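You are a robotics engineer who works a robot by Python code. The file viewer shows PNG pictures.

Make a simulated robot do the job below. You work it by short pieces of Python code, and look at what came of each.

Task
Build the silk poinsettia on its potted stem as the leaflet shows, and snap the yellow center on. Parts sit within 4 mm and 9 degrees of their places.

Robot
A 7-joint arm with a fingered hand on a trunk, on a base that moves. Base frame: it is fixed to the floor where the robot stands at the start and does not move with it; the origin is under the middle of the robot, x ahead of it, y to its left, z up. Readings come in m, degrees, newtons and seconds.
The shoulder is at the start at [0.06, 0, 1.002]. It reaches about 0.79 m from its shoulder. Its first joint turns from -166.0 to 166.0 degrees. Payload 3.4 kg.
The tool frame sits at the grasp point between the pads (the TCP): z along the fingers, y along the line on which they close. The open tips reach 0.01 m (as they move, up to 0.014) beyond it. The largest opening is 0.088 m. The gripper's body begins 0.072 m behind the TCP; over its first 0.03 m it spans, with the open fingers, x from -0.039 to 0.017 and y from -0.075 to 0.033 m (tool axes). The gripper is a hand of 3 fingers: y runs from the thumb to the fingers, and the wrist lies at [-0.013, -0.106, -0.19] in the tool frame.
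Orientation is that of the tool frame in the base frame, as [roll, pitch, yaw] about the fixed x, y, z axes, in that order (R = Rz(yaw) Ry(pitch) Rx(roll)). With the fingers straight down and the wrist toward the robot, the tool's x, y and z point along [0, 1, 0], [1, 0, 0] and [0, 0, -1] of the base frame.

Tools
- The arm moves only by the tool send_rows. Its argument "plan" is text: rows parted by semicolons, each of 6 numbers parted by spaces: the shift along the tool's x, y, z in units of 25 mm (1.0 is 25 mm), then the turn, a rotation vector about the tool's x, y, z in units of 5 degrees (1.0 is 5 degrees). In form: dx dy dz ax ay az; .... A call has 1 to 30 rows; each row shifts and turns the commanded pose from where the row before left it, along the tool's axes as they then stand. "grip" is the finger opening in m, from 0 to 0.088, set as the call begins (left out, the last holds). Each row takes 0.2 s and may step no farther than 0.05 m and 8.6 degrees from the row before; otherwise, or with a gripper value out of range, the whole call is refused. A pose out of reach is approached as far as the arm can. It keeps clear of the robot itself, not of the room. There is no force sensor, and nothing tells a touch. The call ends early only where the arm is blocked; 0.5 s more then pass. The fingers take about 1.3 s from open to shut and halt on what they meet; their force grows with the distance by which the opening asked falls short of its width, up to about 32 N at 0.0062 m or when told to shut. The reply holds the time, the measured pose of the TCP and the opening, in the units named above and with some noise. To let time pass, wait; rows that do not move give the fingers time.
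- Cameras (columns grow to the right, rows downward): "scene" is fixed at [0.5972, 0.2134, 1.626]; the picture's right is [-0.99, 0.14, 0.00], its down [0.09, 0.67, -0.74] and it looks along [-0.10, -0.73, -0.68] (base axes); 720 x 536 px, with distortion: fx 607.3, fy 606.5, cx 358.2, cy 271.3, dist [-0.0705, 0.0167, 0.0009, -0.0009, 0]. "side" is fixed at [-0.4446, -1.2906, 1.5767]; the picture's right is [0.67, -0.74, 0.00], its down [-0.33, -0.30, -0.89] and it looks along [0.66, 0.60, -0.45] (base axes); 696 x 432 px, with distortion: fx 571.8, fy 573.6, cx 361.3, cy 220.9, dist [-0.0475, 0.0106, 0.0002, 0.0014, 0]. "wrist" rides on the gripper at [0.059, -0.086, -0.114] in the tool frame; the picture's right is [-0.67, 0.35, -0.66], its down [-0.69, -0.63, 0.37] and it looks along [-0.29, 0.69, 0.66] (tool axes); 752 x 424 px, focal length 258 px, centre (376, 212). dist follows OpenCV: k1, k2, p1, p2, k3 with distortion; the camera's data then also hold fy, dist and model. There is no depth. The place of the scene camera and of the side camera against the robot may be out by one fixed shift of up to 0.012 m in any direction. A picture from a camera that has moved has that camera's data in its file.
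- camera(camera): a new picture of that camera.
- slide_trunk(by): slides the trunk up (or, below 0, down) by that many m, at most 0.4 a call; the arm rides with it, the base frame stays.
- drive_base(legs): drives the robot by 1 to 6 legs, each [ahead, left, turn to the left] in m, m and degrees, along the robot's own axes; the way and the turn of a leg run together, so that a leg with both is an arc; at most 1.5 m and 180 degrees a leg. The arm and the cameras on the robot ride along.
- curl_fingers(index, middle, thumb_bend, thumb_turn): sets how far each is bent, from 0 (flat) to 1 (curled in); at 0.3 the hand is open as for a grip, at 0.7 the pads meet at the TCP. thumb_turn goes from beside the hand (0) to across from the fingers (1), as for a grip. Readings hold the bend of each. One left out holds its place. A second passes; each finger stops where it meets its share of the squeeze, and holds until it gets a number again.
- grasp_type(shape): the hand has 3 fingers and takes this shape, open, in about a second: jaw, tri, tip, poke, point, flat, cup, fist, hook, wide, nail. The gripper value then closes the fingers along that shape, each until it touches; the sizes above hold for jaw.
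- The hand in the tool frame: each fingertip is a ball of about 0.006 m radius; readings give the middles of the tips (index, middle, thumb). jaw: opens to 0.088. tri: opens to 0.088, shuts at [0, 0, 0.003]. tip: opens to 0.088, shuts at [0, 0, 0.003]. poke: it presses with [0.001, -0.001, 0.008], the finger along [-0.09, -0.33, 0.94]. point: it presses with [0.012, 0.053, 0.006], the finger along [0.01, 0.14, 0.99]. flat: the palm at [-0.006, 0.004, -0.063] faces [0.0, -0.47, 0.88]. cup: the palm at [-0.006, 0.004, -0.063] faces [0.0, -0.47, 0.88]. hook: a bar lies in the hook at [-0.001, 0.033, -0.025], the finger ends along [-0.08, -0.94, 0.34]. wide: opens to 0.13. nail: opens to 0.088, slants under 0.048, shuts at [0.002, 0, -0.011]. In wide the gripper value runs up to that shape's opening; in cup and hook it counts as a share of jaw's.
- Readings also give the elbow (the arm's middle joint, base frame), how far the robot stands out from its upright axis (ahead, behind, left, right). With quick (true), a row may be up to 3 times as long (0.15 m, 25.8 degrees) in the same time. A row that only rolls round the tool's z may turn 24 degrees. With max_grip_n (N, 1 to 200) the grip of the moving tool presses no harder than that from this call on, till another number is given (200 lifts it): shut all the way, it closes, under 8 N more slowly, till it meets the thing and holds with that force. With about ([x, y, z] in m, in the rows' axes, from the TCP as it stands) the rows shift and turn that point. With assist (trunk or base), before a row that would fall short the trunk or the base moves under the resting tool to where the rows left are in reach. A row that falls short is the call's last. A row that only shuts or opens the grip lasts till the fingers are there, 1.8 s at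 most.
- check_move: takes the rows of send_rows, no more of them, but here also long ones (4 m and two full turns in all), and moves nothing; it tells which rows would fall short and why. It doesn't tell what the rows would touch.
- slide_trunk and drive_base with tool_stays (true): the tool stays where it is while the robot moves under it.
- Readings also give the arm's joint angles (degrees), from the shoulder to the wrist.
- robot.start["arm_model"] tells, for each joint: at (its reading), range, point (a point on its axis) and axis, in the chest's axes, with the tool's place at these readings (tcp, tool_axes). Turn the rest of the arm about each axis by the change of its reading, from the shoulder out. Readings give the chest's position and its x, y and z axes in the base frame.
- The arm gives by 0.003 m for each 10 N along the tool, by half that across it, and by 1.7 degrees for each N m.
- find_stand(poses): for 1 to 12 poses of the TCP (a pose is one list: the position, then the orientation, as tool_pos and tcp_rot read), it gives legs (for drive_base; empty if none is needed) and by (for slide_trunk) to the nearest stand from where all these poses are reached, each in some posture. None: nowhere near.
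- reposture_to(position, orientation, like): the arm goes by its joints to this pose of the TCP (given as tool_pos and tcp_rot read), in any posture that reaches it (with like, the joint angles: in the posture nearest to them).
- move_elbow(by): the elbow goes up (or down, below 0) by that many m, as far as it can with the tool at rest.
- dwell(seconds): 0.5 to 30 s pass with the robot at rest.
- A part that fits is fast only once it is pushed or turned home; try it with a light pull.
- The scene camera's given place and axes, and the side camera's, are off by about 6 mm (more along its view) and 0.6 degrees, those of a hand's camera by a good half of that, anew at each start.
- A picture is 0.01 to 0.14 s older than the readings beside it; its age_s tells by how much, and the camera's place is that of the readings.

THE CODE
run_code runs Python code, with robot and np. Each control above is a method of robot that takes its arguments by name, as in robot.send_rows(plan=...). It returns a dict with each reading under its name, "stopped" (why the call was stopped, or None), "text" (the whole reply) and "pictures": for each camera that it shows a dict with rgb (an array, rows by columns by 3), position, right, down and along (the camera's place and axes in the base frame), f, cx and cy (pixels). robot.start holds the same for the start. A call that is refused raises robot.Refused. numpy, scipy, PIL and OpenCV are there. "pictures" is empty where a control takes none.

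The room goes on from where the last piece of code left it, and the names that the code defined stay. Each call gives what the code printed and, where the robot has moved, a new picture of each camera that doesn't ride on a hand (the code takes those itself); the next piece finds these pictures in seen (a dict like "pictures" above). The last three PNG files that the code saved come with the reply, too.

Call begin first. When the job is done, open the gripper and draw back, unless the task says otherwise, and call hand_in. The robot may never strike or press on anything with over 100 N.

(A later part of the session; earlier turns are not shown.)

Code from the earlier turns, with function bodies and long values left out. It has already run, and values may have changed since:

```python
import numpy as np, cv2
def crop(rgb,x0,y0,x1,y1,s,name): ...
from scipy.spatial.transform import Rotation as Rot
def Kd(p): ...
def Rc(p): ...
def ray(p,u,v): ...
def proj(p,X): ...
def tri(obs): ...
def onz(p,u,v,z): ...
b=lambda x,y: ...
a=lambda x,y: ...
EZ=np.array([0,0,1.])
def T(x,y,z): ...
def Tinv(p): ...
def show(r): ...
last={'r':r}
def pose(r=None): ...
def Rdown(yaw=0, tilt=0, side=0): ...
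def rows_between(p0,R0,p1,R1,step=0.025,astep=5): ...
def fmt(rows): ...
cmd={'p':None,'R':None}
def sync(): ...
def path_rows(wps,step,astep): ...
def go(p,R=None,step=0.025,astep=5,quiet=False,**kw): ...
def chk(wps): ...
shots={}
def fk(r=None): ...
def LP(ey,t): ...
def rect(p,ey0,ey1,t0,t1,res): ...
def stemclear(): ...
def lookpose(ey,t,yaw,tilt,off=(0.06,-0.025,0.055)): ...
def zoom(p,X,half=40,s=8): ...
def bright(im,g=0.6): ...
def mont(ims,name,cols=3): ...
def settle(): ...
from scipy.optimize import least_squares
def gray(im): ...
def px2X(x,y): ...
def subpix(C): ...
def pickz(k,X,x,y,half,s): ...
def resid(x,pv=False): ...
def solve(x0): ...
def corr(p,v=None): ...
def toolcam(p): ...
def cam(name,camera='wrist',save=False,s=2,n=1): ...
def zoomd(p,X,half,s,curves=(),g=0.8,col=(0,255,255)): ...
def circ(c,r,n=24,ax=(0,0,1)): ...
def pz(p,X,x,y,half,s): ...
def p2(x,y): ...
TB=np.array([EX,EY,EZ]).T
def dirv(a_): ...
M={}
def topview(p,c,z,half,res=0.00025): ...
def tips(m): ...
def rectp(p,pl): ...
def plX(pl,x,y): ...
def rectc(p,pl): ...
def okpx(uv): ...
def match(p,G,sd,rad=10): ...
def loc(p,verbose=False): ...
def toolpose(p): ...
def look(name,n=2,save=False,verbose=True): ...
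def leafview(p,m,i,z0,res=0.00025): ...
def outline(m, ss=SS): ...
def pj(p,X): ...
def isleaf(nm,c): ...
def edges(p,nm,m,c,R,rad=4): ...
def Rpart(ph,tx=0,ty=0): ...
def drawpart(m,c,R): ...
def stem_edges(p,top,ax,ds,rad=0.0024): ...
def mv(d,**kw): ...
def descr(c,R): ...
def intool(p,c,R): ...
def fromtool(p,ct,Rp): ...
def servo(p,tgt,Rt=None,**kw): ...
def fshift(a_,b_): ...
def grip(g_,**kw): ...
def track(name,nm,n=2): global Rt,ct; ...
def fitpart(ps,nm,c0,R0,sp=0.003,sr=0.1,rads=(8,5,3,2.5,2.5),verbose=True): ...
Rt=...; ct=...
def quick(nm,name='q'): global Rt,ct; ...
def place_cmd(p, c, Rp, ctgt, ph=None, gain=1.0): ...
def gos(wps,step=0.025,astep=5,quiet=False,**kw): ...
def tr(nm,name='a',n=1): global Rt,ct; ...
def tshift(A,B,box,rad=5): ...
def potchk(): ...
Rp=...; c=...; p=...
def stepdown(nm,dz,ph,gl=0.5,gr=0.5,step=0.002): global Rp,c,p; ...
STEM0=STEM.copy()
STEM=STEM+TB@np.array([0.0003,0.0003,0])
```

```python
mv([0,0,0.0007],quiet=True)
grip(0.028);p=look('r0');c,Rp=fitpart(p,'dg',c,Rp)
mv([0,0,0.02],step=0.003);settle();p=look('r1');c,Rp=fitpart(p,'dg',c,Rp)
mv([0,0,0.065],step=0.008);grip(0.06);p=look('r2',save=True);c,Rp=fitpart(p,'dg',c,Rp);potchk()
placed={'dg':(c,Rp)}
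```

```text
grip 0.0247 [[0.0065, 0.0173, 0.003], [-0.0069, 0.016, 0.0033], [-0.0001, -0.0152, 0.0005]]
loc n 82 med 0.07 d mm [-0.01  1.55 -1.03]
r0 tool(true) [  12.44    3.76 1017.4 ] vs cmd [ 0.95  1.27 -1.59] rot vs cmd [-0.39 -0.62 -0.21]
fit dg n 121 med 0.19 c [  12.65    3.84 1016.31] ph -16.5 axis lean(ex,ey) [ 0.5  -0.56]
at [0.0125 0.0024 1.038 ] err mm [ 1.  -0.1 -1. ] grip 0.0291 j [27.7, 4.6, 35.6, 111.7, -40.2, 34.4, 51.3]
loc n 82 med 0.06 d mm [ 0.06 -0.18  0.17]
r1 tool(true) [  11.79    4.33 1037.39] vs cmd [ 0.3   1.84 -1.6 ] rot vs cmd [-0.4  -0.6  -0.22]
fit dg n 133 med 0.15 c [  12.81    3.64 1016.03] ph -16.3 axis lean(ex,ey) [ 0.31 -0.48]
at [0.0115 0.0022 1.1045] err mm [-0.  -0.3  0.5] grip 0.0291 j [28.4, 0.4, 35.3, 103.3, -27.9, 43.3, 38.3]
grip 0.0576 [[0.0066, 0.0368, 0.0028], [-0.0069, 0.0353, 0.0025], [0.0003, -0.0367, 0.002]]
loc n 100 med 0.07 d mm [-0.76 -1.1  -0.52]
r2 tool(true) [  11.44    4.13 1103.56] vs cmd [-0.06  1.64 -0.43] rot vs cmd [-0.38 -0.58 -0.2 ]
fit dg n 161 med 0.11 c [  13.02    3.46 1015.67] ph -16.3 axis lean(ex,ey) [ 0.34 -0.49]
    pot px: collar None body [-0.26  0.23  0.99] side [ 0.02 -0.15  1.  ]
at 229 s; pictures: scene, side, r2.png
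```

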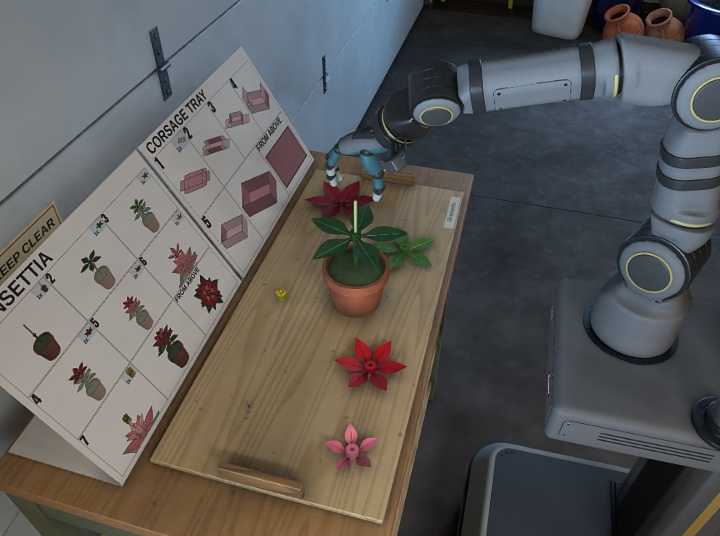

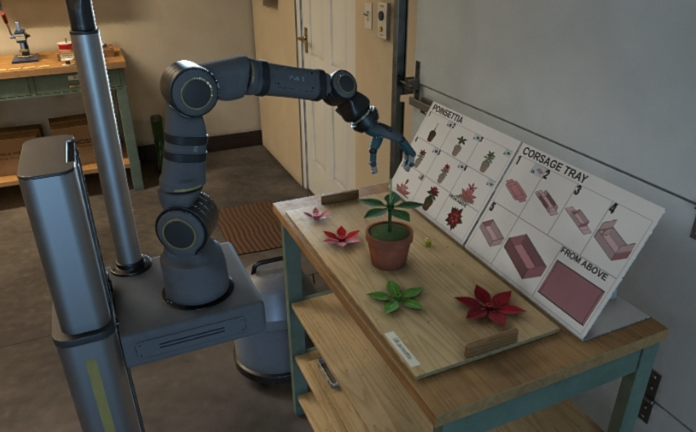

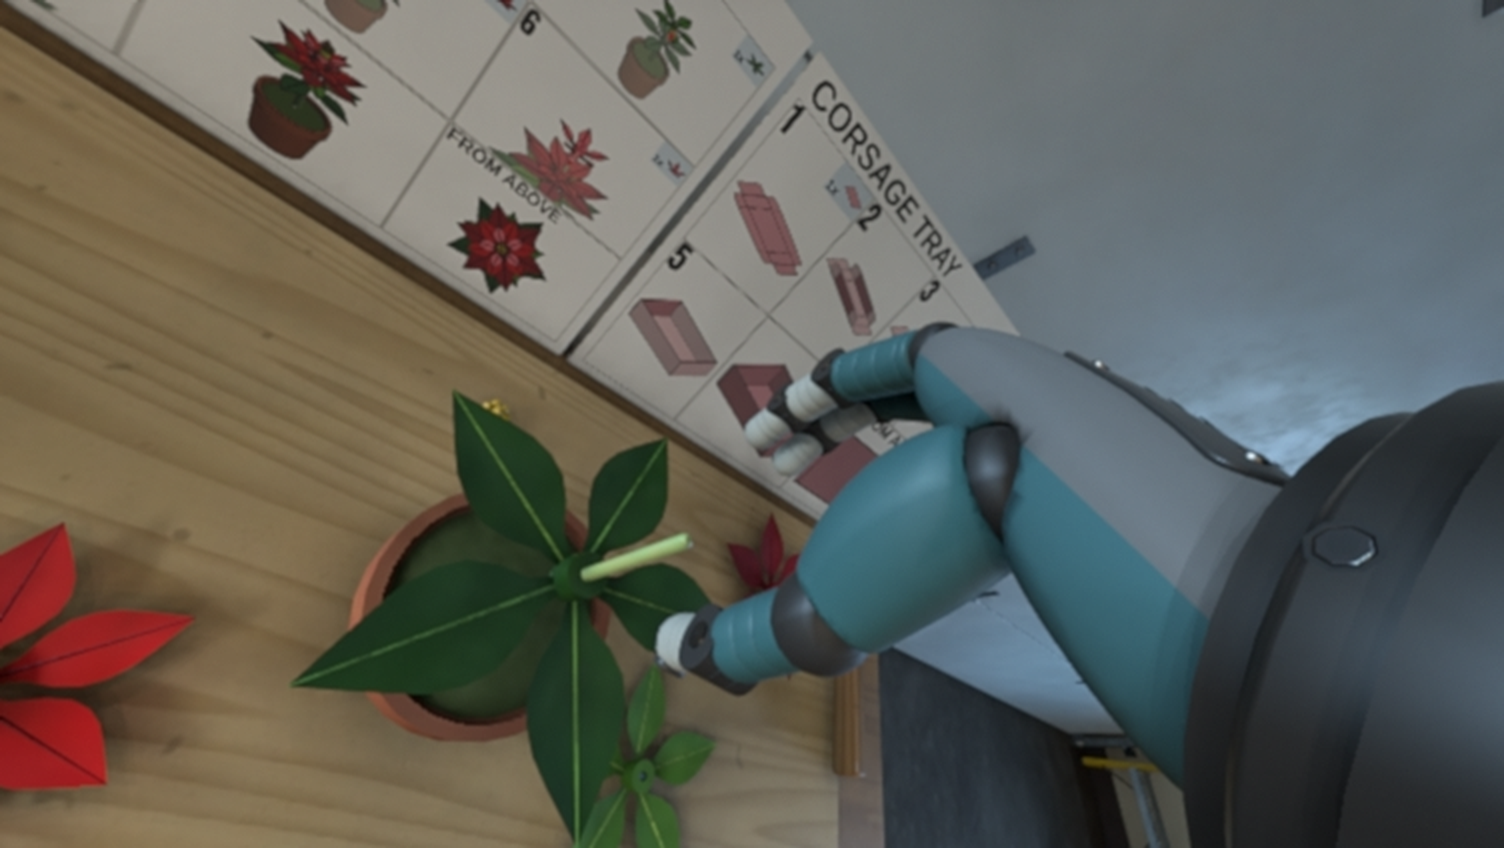

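```python
go(STEM+EZ*0.03,Rdown(40,0));settle();p=look('r3')
c,Rp=fitpart([shots['r2'],shots['r3']],'dg',*placed['dg']);placed['dg']=(c,Rp)
def stemfit(keys,ds=np.arange(0.003,0.02,0.002)):
    top=STEM.copy()
    for it in range(2):
        E=[(k,e) for k in keys for e in stem_edges(shots[k],top,EZ,ds)]
        def f(x):
            e=[]
            for k,(d_,sg,u,n) in E:
                X=top+np.r_[x[:2]*0.001,0]-EZ*d_;n3=np.cross(EZ,X-shots[k]['position']);n3/=np.linalg.norm(n3);e.append((pj(shots[k],X+sg*(0.0026+x[2]*0.001)*n3)[0]-u)@n)
            return np.r_[e,x*0.05]
        s=least_squares(f,np.zeros(3),loss='soft_l1',f_scale=0.3);top=top+np.r_[s.x[:2]*0.001,0]
    print('stem',Tinv(top)*1000,len(E),np.median(abs(s.fun)));return top
stemfit(['r2','r3'])
mont([zoomd(shots[k],STEM,20,12,[circ(STEM,0.0025,16),circ(STEM-EZ*0.006,0.0025,16)]) for k in('r2','r3')]+[zoomd(shots[k],STEM0,20,12,[circ(STEM0,0.0025,16),circ(STEM0-EZ*0.006,0.0025,16)]) for k in('s6','s1')],'m.png',2)
m=M['lg'];Rg=Rdown(m['ph'],0);G=m['c']-Rg@[0,0.0005,0]
go(STEM+EZ*0.06,Rdown(5,0))
go(T(-0.043,-0.17,1.13),Rg,grip=0.024)
go(T(-0.043,-0.16,0.95),Rg);print(stemclear())
go(G+EZ*0.02,Rg,step=0.01);settle();p=look('h1');c,Rp=fitpart(p,'lg',m['c'],Rpart(m['ph']))
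```

```text
at [0.0119 0.0039 1.1067] err mm [-0.6 -0.1  0.2] grip 0.0576 j [42.9, 10.9, 36.6, 91.5, 24.4, 55.4, -57.4]
loc n 103 med 0.08 d mm [ 0.08 -0.38  0.09]
r3 tool(true) [  12.52    4.46 1105.26] vs cmd [ 0.02  0.51 -1.24] rot vs cmd [-0.09 -0.54 -0.28]
fit dg n 338 med 0.28 c [  13.34    3.47 1015.58] ph -16.2 axis lean(ex,ey) [ 0.33 -0.3 ]
stem [  12.672     4.2983 1076.5   ] 27 0.04675338153232275
at [0.0124 0.0035 1.137 ] err mm [-0.1 -0.5  0.5] grip 0.0576 j [36.0, 1.0, 34.1, 95.6, 4.3, 46.7, -8.4]
at [-0.0434 -0.1704  1.1319] err mm [-0.4 -0.4  1.9] grip 0.0236 j [48.5, 0.5, 15.9, 97.0, 26.3, 54.3, -47.3]
at [-0.0437 -0.1605  0.9523] err mm [-0.7 -0.5  2.3] grip 0.0237 j [52.2, 12.1, 22.1, 119.2, 42.5, 24.3, -71.5]
0.167
at [-0.0425 -0.1476  0.8934] err mm [ 0.6 -1.3  1.8] grip 0.0237 j [57.0, 21.3, 29.8, 122.5, 53.4, 12.9, -86.1]
loc n 40 med 0.07 d mm [-0.53  0.24 -0.31]
h1 tool(true) [ -43.03 -146.08  891.76] vs cmd [0.09 0.26 0.16] rot vs cmd [-0.23 -0.17 -0.3 ]
fit lg n 155 med 0.13 c [ -42.68 -146.56  871.44] ph 5.0 axis lean(ex,ey) [ 0.06 -0.09]
at 241 s; pictures: scene, side, m.png
```

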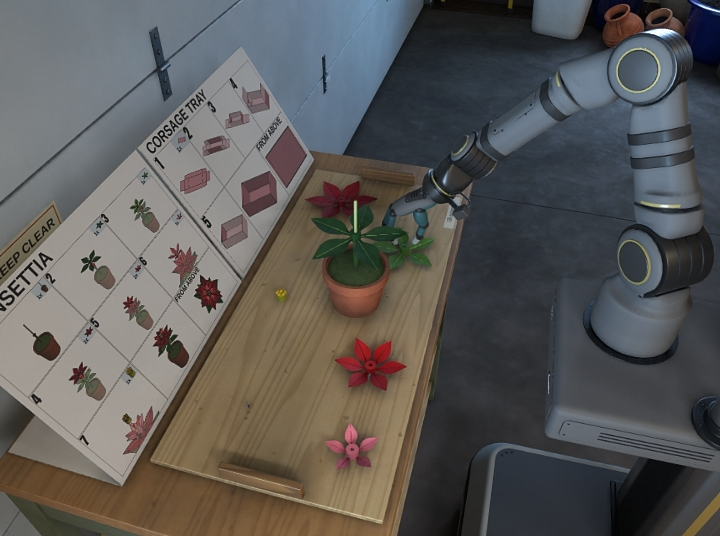

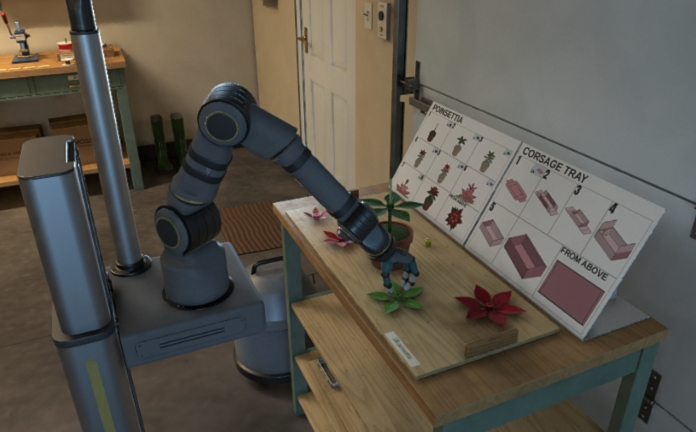

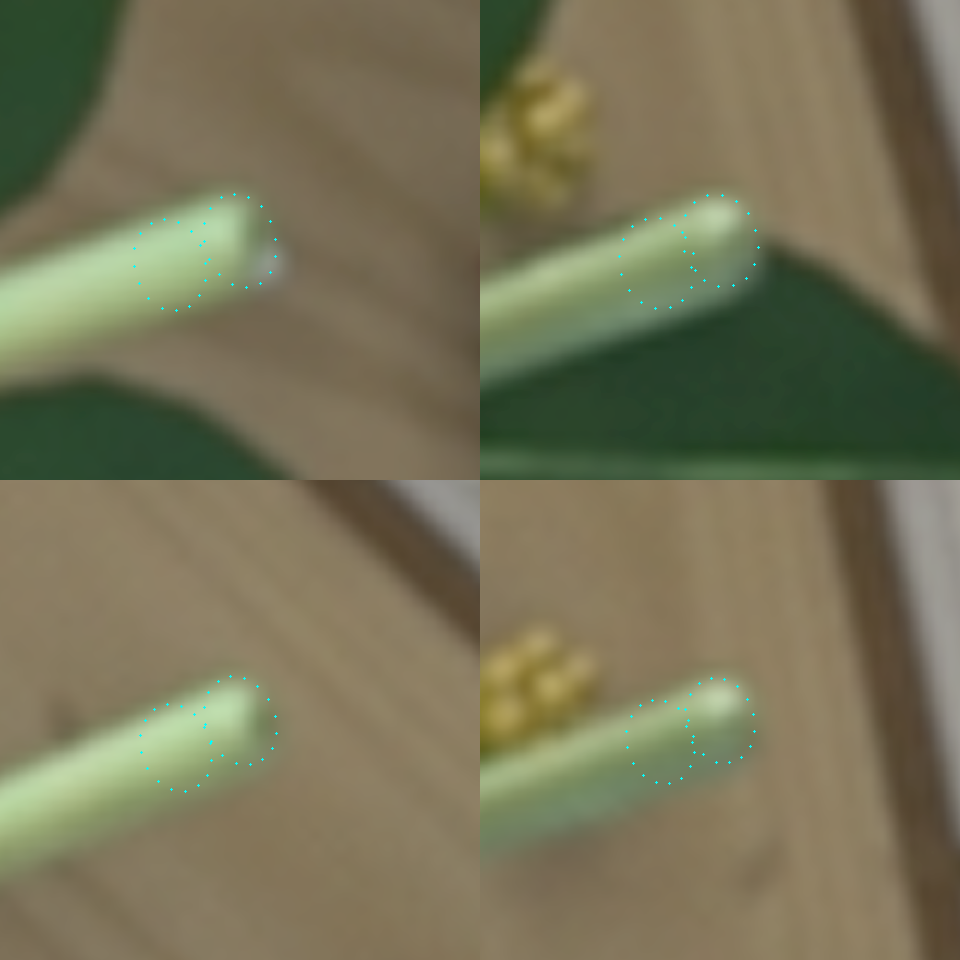

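```python
STEM=T(0.0126,0.0040,1.0765)
def pick(nm,Rg,dzg,force=7):
    global p,c,Rp,ct,Rt
    m=M[nm];G=c-Rg@[0,0.0005,0];G[2]=0.8715
    servo(p,G+EZ*(dzg+0.005),Rg,step=0.003);p=look('h2')
    servo(p,G+EZ*dzg,Rg,step=0.002);p=look('h3')
    c,Rp=fitpart(p,nm,c,Rp);print(intool(p,c,Rp)[0]*1000)
    grip(0.0,max_grip_n=force);settle()
    p=look('h4');c,Rp=fitpart(p,nm,c,Rp);ct,Rt=intool(p,c,Rp);print(ct*1000)
pick('lg',Rg,0.0022)
mv([0,0,0.006],step=0.001);settle();p,c,Rp=track('k1','lg')
mv([0,0,0.014],step=0.002);settle();p,c,Rp=track('k2','lg')
mont([zoomd(shots[k],fromtool(shots[k],ct,Rt)[0],70,5,drawpart(m,*fromtool(shots[k],ct,Rt)),g=0.6) for k in('h4','k2')],'m.png',2)
```

```text
loc n 37 med 0.09 d mm [ 1.23  0.7  -1.2 ]
h2 tool(true) [ -43.56 -146.21  878.98] vs cmd [-0.29  0.66  0.44] rot vs cmd [-0.13 -0.27 -0.32]
loc n 36 med 0.09 d mm [ 0.65  0.56 -0.5 ]
h3 tool(true) [ -42.8  -146.92  874.38] vs cmd [0.08 0.35 1.11] rot vs cmd [-0.06 -0.42 -0.31]
fit lg n 131 med 0.13 c [ -42.92 -146.81  871.57] ph 5.4 axis lean(ex,ey) [-0.84 -0.34]
[ 0.117  -0.116   2.8052]
grip 0.0103 [[0.0078, 0.0106, 0.0029], [-0.0077, 0.0105, 0.0033], [0.0003, -0.0112, 0.002]]
loc n 35 med 0.09 d mm [-0.35  0.53  0.23]
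h4 tool(true) [ -42.96 -146.96  873.25] vs cmd [-0.07  0.3  -0.01] rot vs cmd [-0.02 -0.41 -0.33]
fit lg n 138 med 0.14 c [ -41.84 -146.91  871.41] ph 8.2 axis lean(ex,ey) [0.39 0.12]
[-0.047   1.1103  1.8432]
at [-0.0433 -0.1486  0.88  ] err mm [-0.4 -1.3  0.7] grip 0.0104 j [59.5, 24.6, 32.3, 122.3, 54.9, 10.9, -89.8]
loc n 37 med 0.09 d mm [-0.42 -0.05  0.04]
k1 tool(true) [ -42.88 -146.85  878.59] vs cmd [ 0.01  0.42 -0.67] rot vs cmd [-0.03 -0.41 -0.33]
fit lg n 134 med 0.1 c [ -42.05 -146.76  876.38] ph 9.0 axis lean(ex,ey) [0.37 0.61]
  in tool [0.02 0.83 2.21] axis [0.66 0.58] grip 0.0093
at [-0.0423 -0.1478  0.8932] err mm [ 0.6 -0.6 -0.1] grip 0.01 j [56.9, 21.5, 29.5, 122.1, 52.7, 13.7, -85.6]
loc n 40 med 0.1 d mm [0.53 0.33 0.52]
k2 tool(true) [ -42.49 -146.54  892.99] vs cmd [ 0.4   0.73 -0.27] rot vs cmd [-0.07 -0.36 -0.33]
fit lg n 139 med 0.12 c [ -41.47 -146.33  890.83] ph 8.5 axis lean(ex,ey) [ 1.21 -0.09]
  in tool [0.11 1.03 2.16] axis [-0.14  1.29] grip 0.01
at 252 s; pictures: scene, side, m.png
```

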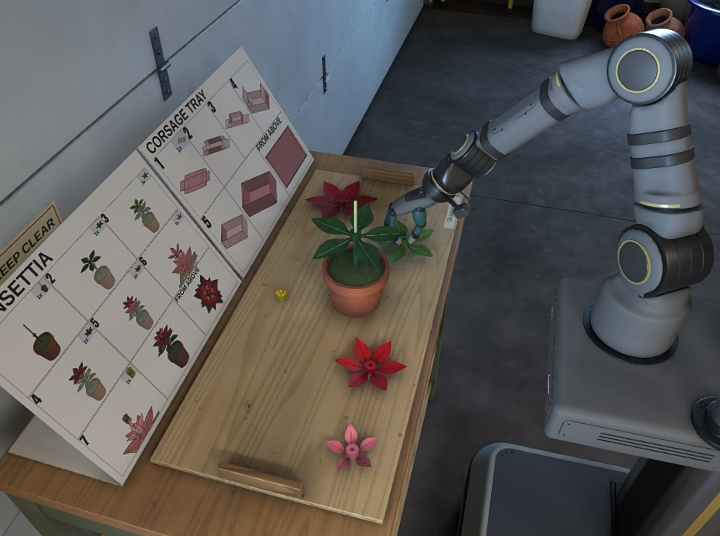

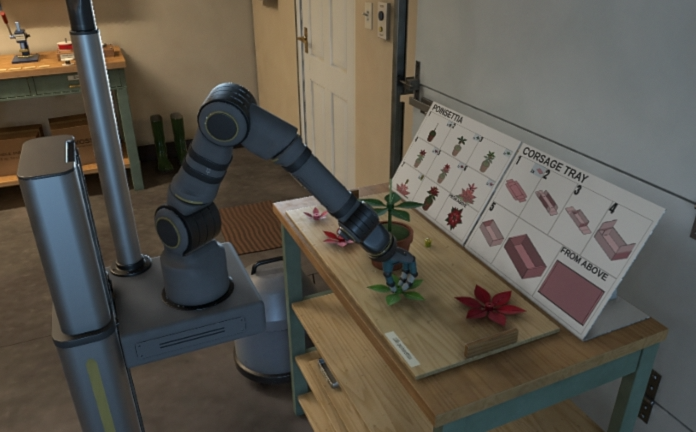

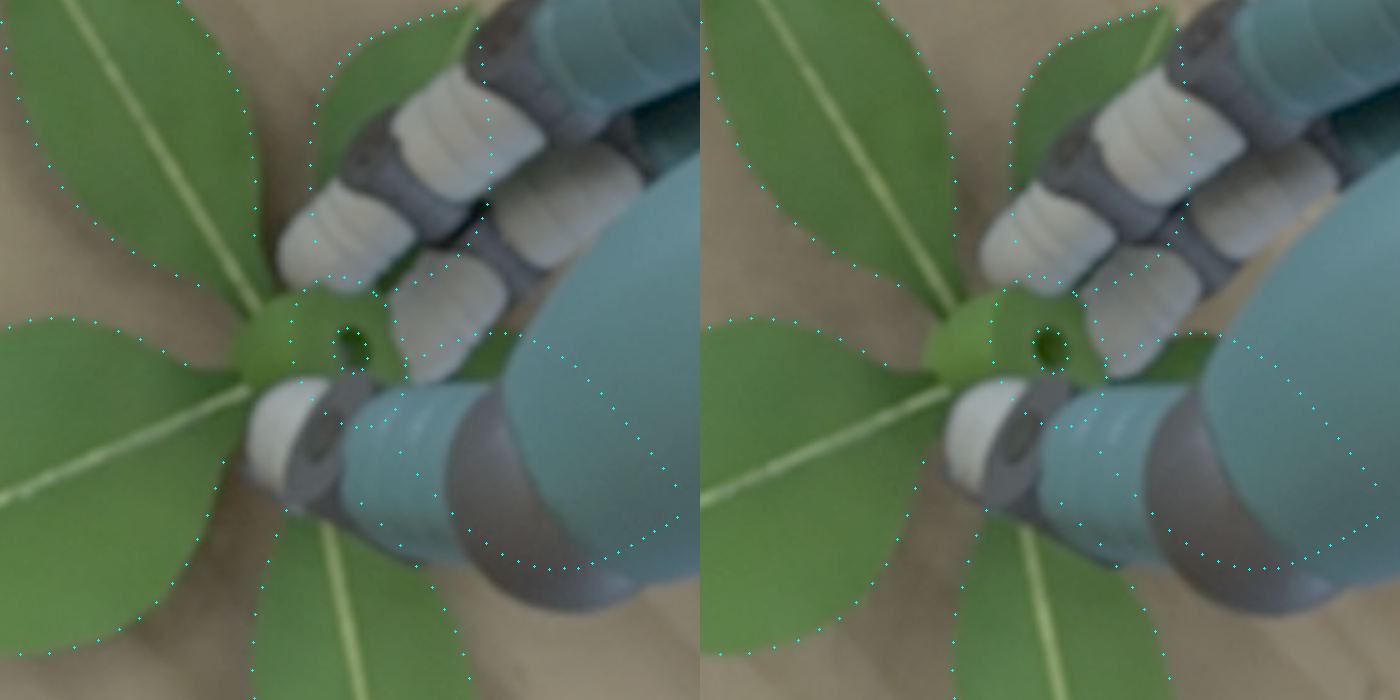

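```python
def align(nm,ph):
    global p,c,Rp
    p,c,Rp=tr(nm)
    go(*place_cmd(p,c,Rp,STEM+EZ*0.026,ph),step=0.005,astep=2,quiet=True);settle();p,c,Rp=tr(nm)
    go(*place_cmd(p,c,Rp,STEM+EZ*0.019,ph),step=0.003,astep=1.5,quiet=True);settle();p,c,Rp=tr(nm)
    go(*place_cmd(p,c,Rp,STEM+EZ*0.0155,ph,0.85),step=0.002,astep=1.5,quiet=True);settle();p,c,Rp=tr(nm)
go(T(-0.05,-0.185,0.93),None,step=0.012)
go(T(-0.05,-0.185,1.125),None,step=0.018)
go(STEM+EZ*0.048,Rdown(12.5),step=0.015);settle()
SC0=cam('sc0','scene',n=4);SD0=cam('sd0','side',n=4)
def potchk():
    s_=robot.camera(camera='scene')['pictures']['scene']['rgb'];d_=robot.camera(camera='side')['pictures']['side']['rgb']
    print('    pot px: body',tshift(SC0['rgb'],s_,(322,280,392,320)),'side',tshift(SD0['rgb'],d_,(362,232,418,272)))
align('lg',16.3)
```

```text
at [-0.05   -0.1869  0.9326] err mm [ 0.  -1.9  2.6] grip 0.01 j [56.6, 17.0, 22.9, 117.6, 45.2, 24.2, -79.1]
at [-0.0514 -0.1846  1.126 ] err mm [-1.4  0.4  1. ] grip 0.0091 j [52.5, 1.0, 17.2, 97.5, 28.0, 55.0, -50.9]
at [0.0122 0.0036 1.1262] err mm [-0.4 -0.4  1.7] grip 0.0075 j [35.3, 1.8, 31.3, 97.0, 11.7, 46.0, -21.6]
t 260.2 bottom-stem [-1.32  1.07 32.82] ph 14.3 lean [ 1.7 -3.6] | in tool [0.29 0.36 2.21] [-4.3  1.2] | vs cmd [-1.2 -0.1 -0. ] 0.007
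t 261.9 bottom-stem [ 0.44  0.8  13.55] ph 17.5 lean [ 0.2 -0.4] | in tool [0.29 0.41 2.03] [-4.5  1.3] | vs cmd [-0.8  0.6  0.4] 0.007
t 263.4 bottom-stem [ 0.17 -0.01  6.47] ph 15.3 lean [-0.9  1.6] | in tool [-0.16  0.31  1.97] [-2.8  0.8] | vs cmd [-0.8  1.4  0.7] 0.0071
t 264.9 bottom-stem [ 0.69 -0.35  1.78] ph 18.7 lean [0.4 0.1] | in tool [-0.52  0.58  2.11] [-2.8  1.1] | vs cmd [-0.4  1.3 -0.5] 0.0071
at 265 s; pictures: scene, side
```

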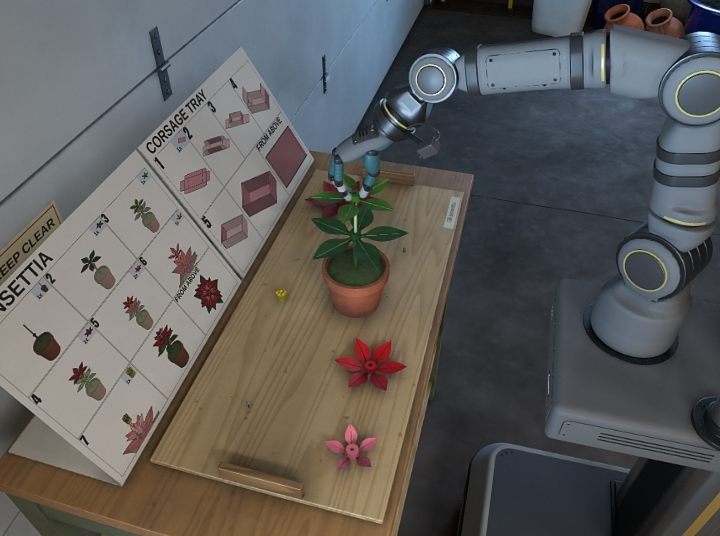

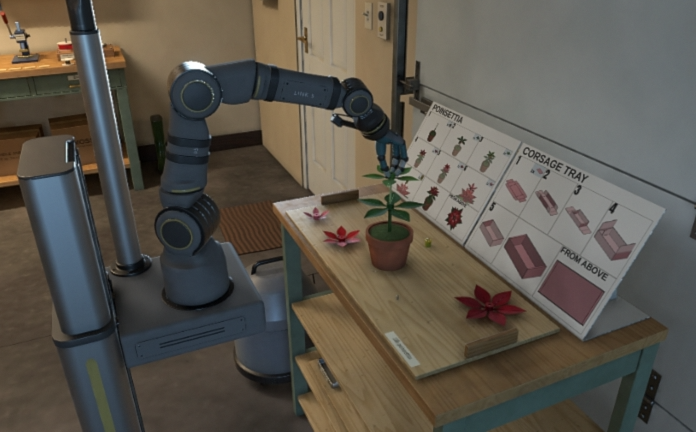

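```python
print(last['r']['fingertips'],last['r']['bend'])
mont([zoomd(p,c,40,7,drawpart(M['lg'],c,Rp),g=0.6),zoomd(cam('sc','scene',n=3),c,28,10),zoomd(cam('sd','side',n=3),c,28,10)],'m.png',3)
```

```text
[[0.0065, 0.0097, 0.003], [-0.0081, 0.0106, 0.0038], [-0.0016, -0.012, 0.0036]] [0.66, 0.65, 0.67, 1.0]
at 265 s; pictures: m.png
```

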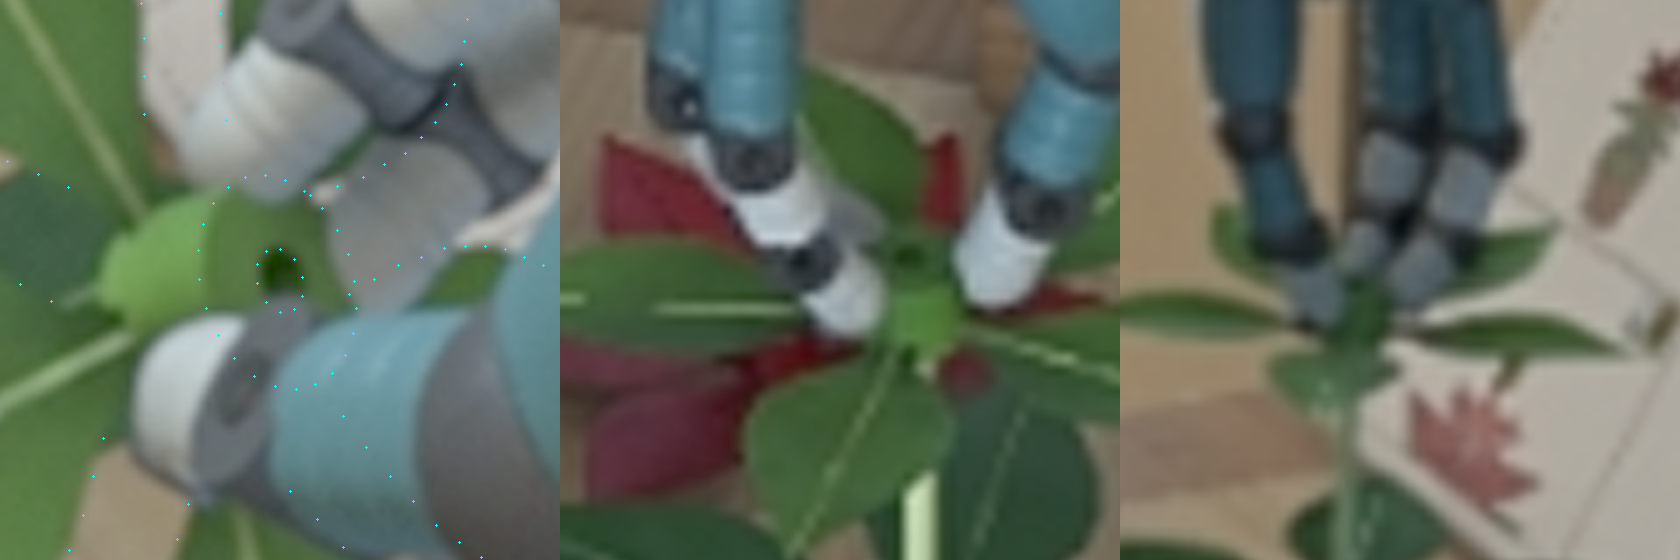

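```python
def depth(): return (c[2]-0.013-STEM[2])*1000
def enter(nm,ph,until=-10):
    n=0
    while depth()>until and n<10:
        n+=1;z0=ct[2];d0=depth();dz=0.0015 if d0>-3.5 else 0.003
        stepdown(nm,dz,ph,gl=0.6)
        if ct[2]<z0-0.0006: print('pushed up');return False
    return True
stepdown('lg',0.0008,16.3,gl=0.8)
ok=enter('lg',16.3)
```

```text
t 265.9 bottom-stem [0.43 0.46 0.86] ph 17.8 lean [ 0.1 -0.1] | in tool [-0.41  0.58  2.1 ] [-2.9  1.2] | vs cmd [-0.1  1.7 -0.6] 0.0071
    pot px: body [ 0.01 -0.01  1.  ] side [ 0.01 -0.01  1.  ]
t 267.1 bottom-stem [-0.3  -0.28 -0.15] ph 17.1 lean [ 0.  -0.3] | in tool [-0.06  0.    1.96] [-3.1  1. ] | vs cmd [ 0.1  0.9 -0.2] 0.0085
    pot px: body [ 0.01 -0.01  1.  ] side [ 0.   -0.01  1.  ]
t 268.2 bottom-stem [-0.08  0.36 -1.18] ph 16.5 lean [0.2 0.3] | in tool [-0.05 -0.07  1.88] [-2.6  1.4] | vs cmd [0.2 1.5 0.2] 0.0086
    pot px: body [ 0.01 -0.01  1.  ] side [ 0.   -0.02  1.  ]
t 269.1 bottom-stem [-0.06 -0.01 -2.63] ph 12.8 lean [0.1 0.1] | in tool [-0.03  0.22  1.97] [-2.7  1.3] | vs cmd [-0.1  1.2  0.3] 0.0087
    pot px: body [ 0.02 -0.01  1.  ] side [-0. -0.  1.]
t 270.5 bottom-stem [ 0.35 -0.4  -4.57] ph 16.2 lean [ 0.6 -0.6] | in tool [-0.22  0.05  1.9 ] [-3.6  1.7] | vs cmd [ 0.5  0.9 -0.2] 0.0094
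    pot px: body [-0.   -0.02  1.  ] side [ 0. -0.  1.]
t 271.8 bottom-stem [-0.05 -0.13 -7.78] ph 16.4 lean [-0.3  0.6] | in tool [-0.25  0.16  1.85] [-2.8  1. ] | vs cmd [ 0.1  1.2 -0.5] 0.0094
    pot px: body [-0.01 -0.01  1.  ] side [-0.01 -0.01  1.  ]
t 273.1 bottom-stem [  0.19   0.3  -10.65] ph 16.9 lean [-0.3  0.6] | in tool [-0.27  0.02  1.68] [-2.3  1.1] | vs cmd [ 0.4  1.6 -0.5] 0.0093
    pot px: body [-0.03  0.05  1.  ] side [ 0.   -0.02  1.  ]
at 273 s; pictures: scene, side
```

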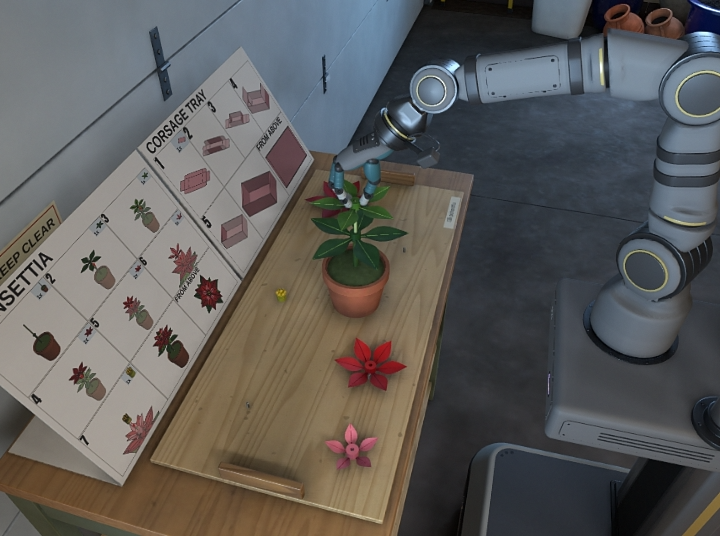

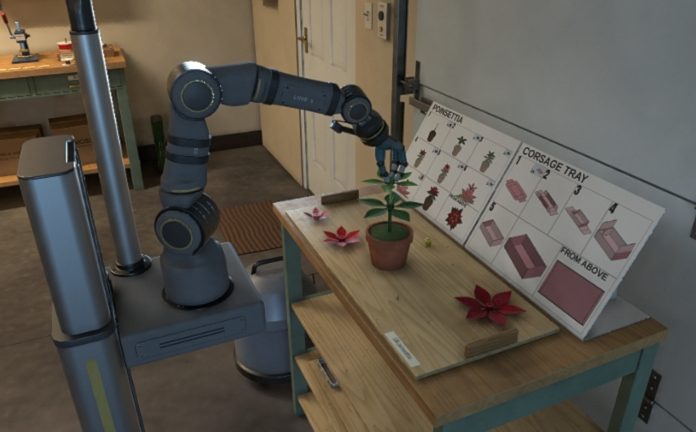

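```python
def slide(nm,ph,seat):
    while depth()>seat+1.0:
        rem=(depth()-seat)/1000;dz=0.009 if rem>0.014 else (max(rem-0.004,0.002) if rem>0.005 else min(0.002,rem-0.0004))
        z0=ct[2];d0=depth();stepdown(nm,dz,ph,step=0.003 if dz>0.004 else 0.001)
        if ct[2]<z0-0.0008 or d0-depth()<0.1: print('held up');return False
    return True
ok=slide('lg',16.3,-60.3)
mont([zoomd(p,c,100,3,drawpart(M['lg'],c,Rp),g=0.6),zoomd(cam('sc','scene',n=3),c,50,6),zoomd(cam('sd','side',n=3),c,50,6)],'m.png',3)
```

```text
t 275.1 bottom-stem [  0.22   0.04 -18.76] ph 17.6 lean [ 0.2 -0.9] | in tool [-0.09  0.29  1.32] [-3.4  1.2] | vs cmd [0.4 1.  0. ] 0.0099
    pot px: body [-0.01  0.    1.  ] side [ 0.01 -0.01  1.  ]
t 276.7 bottom-stem [  0.01  -0.61 -27.23] ph 17.0 lean [-0.6 -0.1] | in tool [-0.3   0.57  1.58] [-3.1  0.6] | vs cmd [-0.2  0.6  0.8] 0.0099
    pot px: body [-0.03  0.01  1.  ] side [0. 0. 1.]
t 278.4 bottom-stem [ -0.31  -0.08 -36.42] ph 14.9 lean [-0.2  0.2] | in tool [-0.19  0.53  1.56] [-2.9  0.6] | vs cmd [-0.4  0.8  0.6] 0.01
    pot px: body [-0.02  0.01  1.  ] side [ 0.01 -0.01  1.  ]
t 280.0 bottom-stem [  0.11  -0.35 -44.67] ph 15.4 lean [-0.4  0.3] | in tool [-0.17  0.67  1.6 ] [-2.8  0.5] | vs cmd [-0.3  0.5  1.4] 0.01
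    pot px: body [-0.03  0.01  1.  ] side [ 0.   -0.02  1.  ]
t 281.7 bottom-stem [ -0.4    0.9  -54.09] ph 16.1 lean [ 0.3 -0.4] | in tool [0.03 0.65 1.13] [-3.2  0.6] | vs cmd [-0.6  1.2  0.5] 0.0098
    pot px: body [-0.02  0.08  1.  ] side [-0.02 -0.03  1.  ]
t 283.0 bottom-stem [  0.33   0.04 -55.63] ph 17.3 lean [-0.1 -0.1] | in tool [-0.2   0.78  1.32] [-2.9  0.2] | vs cmd [-0.3  1.   1.4] 0.0098
    pot px: body [-0.02  0.02  1.  ] side [-0.01 -0.02  1.  ]
t 284.4 bottom-stem [  0.01   0.3  -58.08] ph 18.4 lean [ 0.2 -0. ] | in tool [-0.44  0.88  1.38] [-2.9  0.5] | vs cmd [-0.6  1.5  1. ] 0.0098
    pot px: body [-0.02  0.03  1.  ] side [ 0.   -0.02  1.  ]
t 286.0 bottom-stem [  0.43  -0.46 -59.84] ph 15.4 lean [-0.1  0. ] | in tool [-0.42  0.75  1.46] [-3.   0.6] | vs cmd [-0.   0.9  1.1] 0.0098
    pot px: body [-0.04  0.03  1.  ] side [ 0.   -0.02  1.  ]
at 286 s; pictures: scene, side, m.png
```

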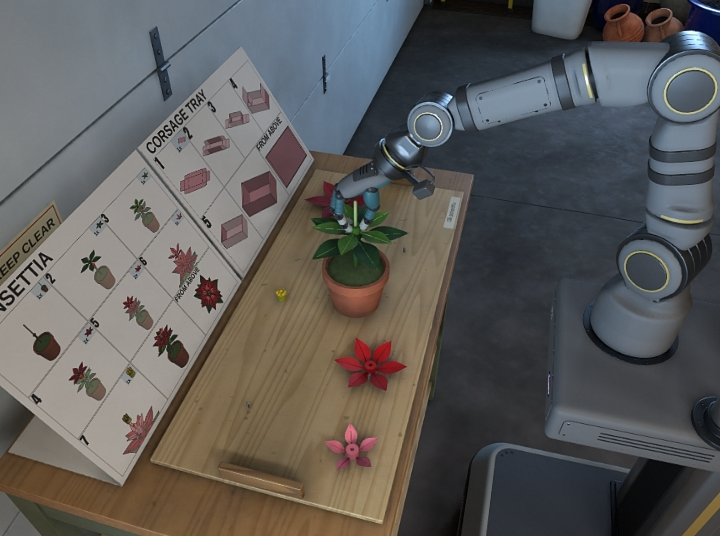

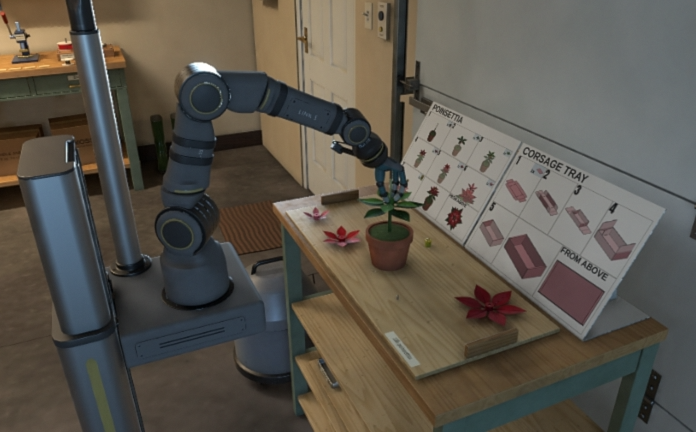

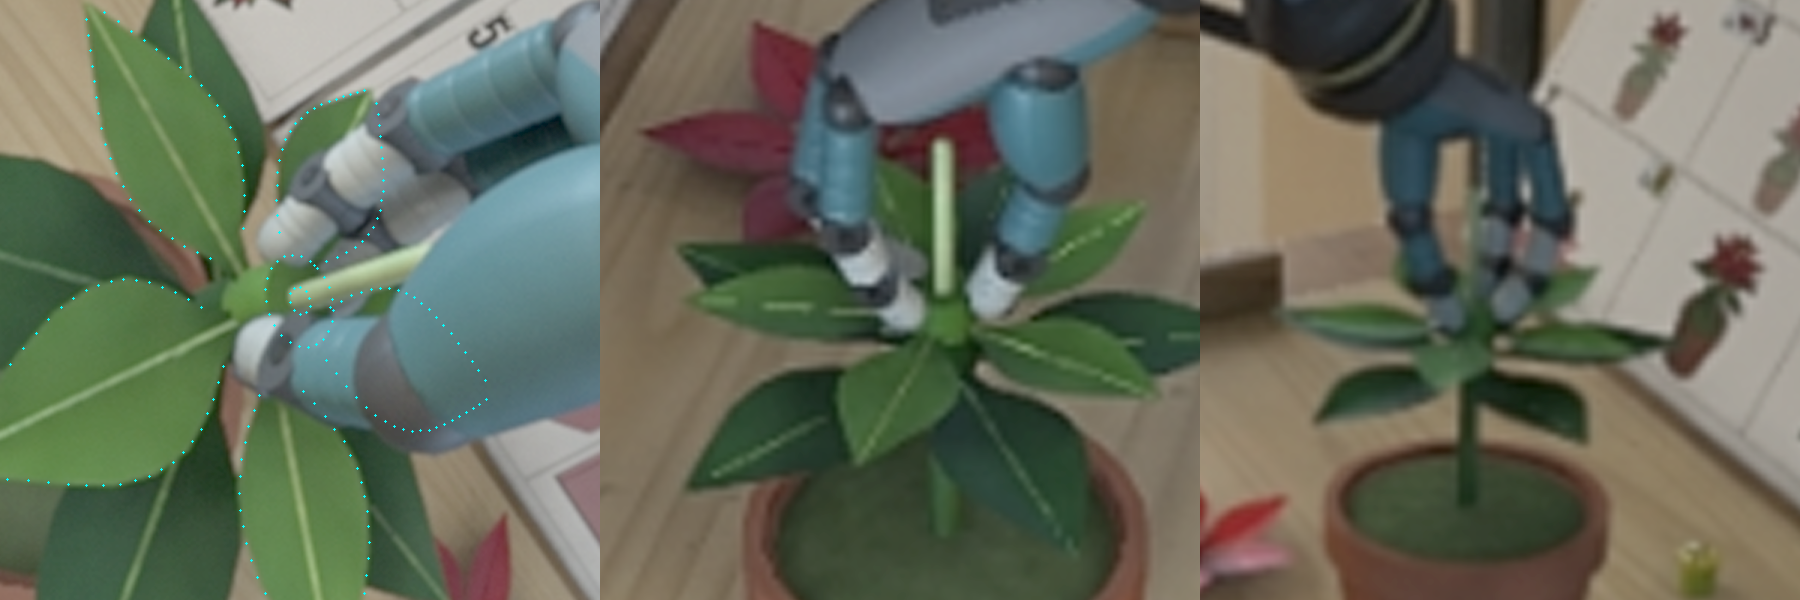

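```python
def release(nm):
    global p,c,Rp
    grip(0.027);settle();p=look('r0');c,Rp=fitpart(p,nm,c,Rp)
    mv([0,0,0.015],step=0.003,quiet=True);settle();p=look('r1');c,Rp=fitpart(p,nm,c,Rp);placed[nm]=(c,Rp)
    go(np.r_[cmd['p'][:2],1.105],None,step=0.008,quiet=True);grip(0.06);p=look('r2',save=True)
    for k in placed: placed[k]=fitpart(p,k,*placed[k],rads=(4,3,2.5))
    potchk()
release('lg')
```

```text
grip 0.023 [[0.0071, 0.0165, 0.0026], [-0.0084, 0.0172, 0.0027], [-0.0001, -0.0151, 0.0025]]
loc n 89 med 0.07 d mm [ 0.05  0.01 -0.58]
r0 tool(true) [  12.34    3.85 1031.29] vs cmd [0.13 0.91 1.31] rot vs cmd [-0.07 -0.31 -0.46]
fit lg n 127 med 0.21 c [  13.13    4.07 1030.02] ph 14.1 axis lean(ex,ey) [1.66 3.06]
loc n 88 med 0.07 d mm [-0.3  -0.69  0.12]
r1 tool(true) [  11.87    4.77 1045.71] vs cmd [-0.34  1.82  0.73] rot vs cmd [-0.07 -0.26 -0.45]
fit lg n 145 med 0.23 c [  12.79    3.39 1029.62] ph 13.7 axis lean(ex,ey) [-0.29 -0.01]
grip 0.0574 [[0.0066, 0.0351, 0.003], [-0.0072, 0.036, 0.0025], [0.0001, -0.0364, 0.0017]]
loc n 109 med 0.07 d mm [-0.12 -0.63 -0.45]
r2 tool(true) [  11.88    4.54 1105.98] vs cmd [-0.34  1.59  0.98] rot vs cmd [-0.06 -0.28 -0.46]
fit dg n 136 med 0.15 c [  13.27    3.23 1015.28] ph -17.1 axis lean(ex,ey) [ 0.29 -0.47]
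fit lg n 174 med 0.3 c [  12.57    3.43 1029.8 ] ph 13.7 axis lean(ex,ey) [-0.24 -0.25]
    pot px: body [-0.04  0.02  1.  ] side [ 0.01 -0.03  1.  ]
at 295 s; pictures: scene, side, r2.png
```

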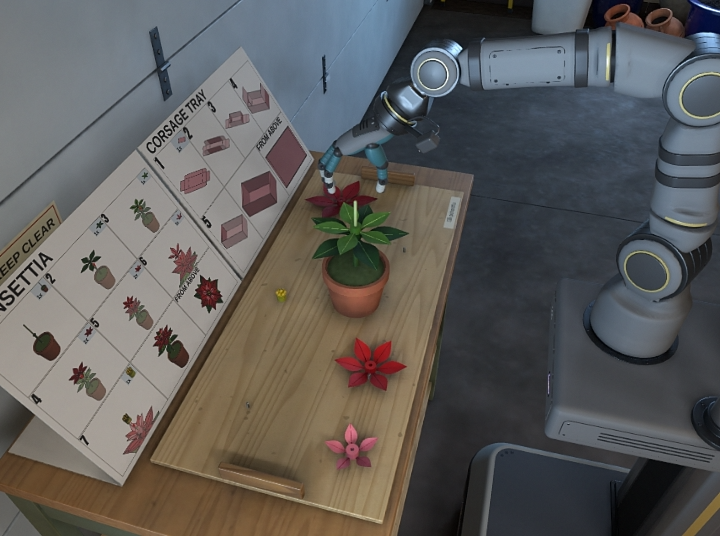

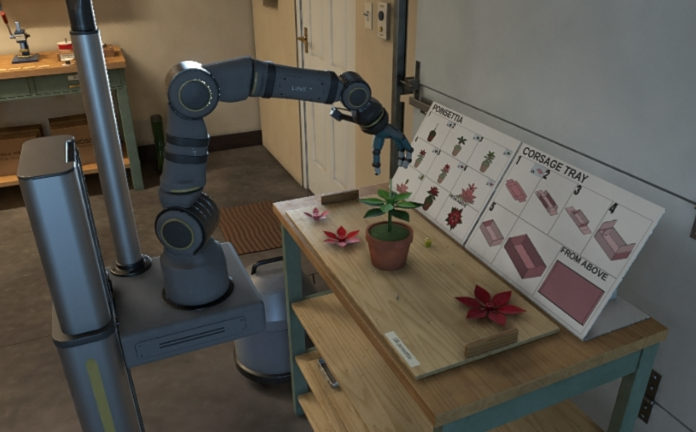

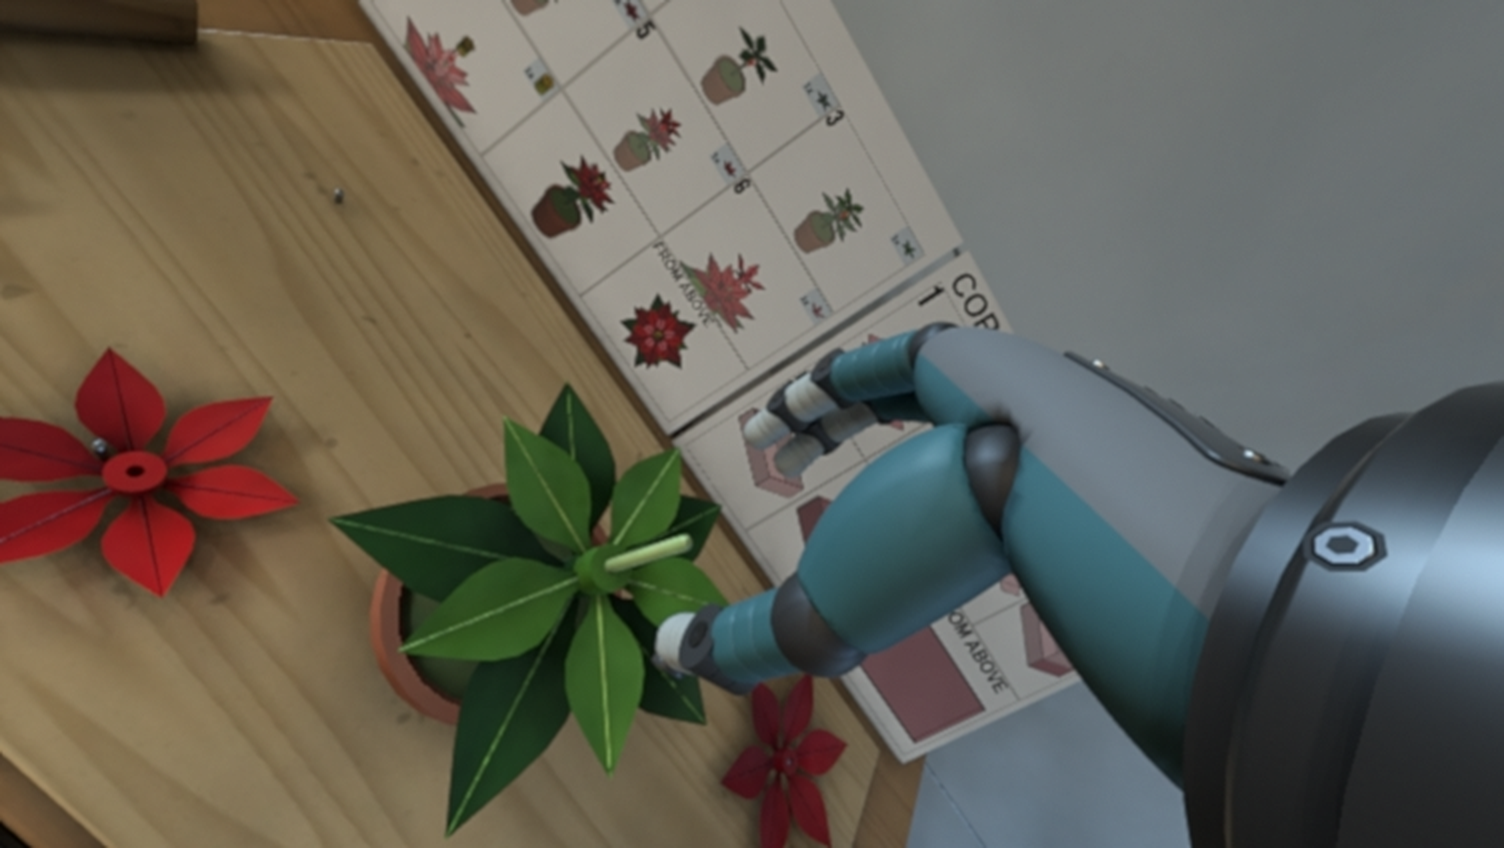

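```python
m=M['dr'];Rg=Rdown(m['ph'],0);G=m['c']-Rg@[0,0.0005,0]
wps=[(STEM+EZ*0.055,Rdown(10)),(T(0.03,-0.22,1.125),Rdown(10)),(T(0.09,-0.26,0.97),Rg),(G+EZ*0.02,Rg)]
chk(wps)
go(*wps[0]);go(*wps[1],grip=0.023);go(*wps[2]);print(stemclear(),fk()[3:6]);go(*wps[3],step=0.012);settle();print(stemclear())
p=look('h1');c,Rp=fitpart(p,'dr',m['c'],Rpart(m['ph']))
```

```text
every row is in reach
fingertips at the last pose, as now bent (base frame): [[0.533, -0.819, 0.891], [0.532, -0.833, 0.891], [0.461, -0.817, 0.892]]
at [0.0127 0.0042 1.1333] err mm [0.1 0.2 1.8] grip 0.0574 j [32.6, 1.3, 29.2, 96.0, 9.8, 46.5, -17.6]
at [ 0.0289 -0.2204  1.1271] err mm [-1.1 -0.4  2.1] grip 0.0236 j [50.9, 23.7, 24.0, 70.0, 16.1, 59.6, -45.5]
at [ 0.0882 -0.2601  0.9728] err mm [-1.8 -0.1  2.8] grip 0.0234 j [46.7, 49.9, 23.0, 58.0, 13.4, 50.3, -57.1]
0.277 [[-0.2798 -0.1552  1.2105]
 [-0.1909 -0.211   1.2164]
 [-0.0079 -0.3016  1.1623]]
at [ 0.1149 -0.2617  0.8952] err mm [-1.6 -0.4  3.7] grip 0.0234 j [43.1, 62.7, 22.0, 49.8, 12.4, 45.8, -59.0]
0.272
loc n 29 med 0.17 d mm [ 0.44 -0.82 -0.8 ]
h1 tool(true) [ 115.72 -260.24  893.88] vs cmd [-0.72  1.06  2.39] rot vs cmd [-0.03 -0.21 -0.11]
fit dr n 185 med 0.13 c [ 117.29 -261.7   871.26] ph 16.1 axis lean(ex,ey) [ 0.06 -0.19]
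at 302 s; pictures: scene, side
```

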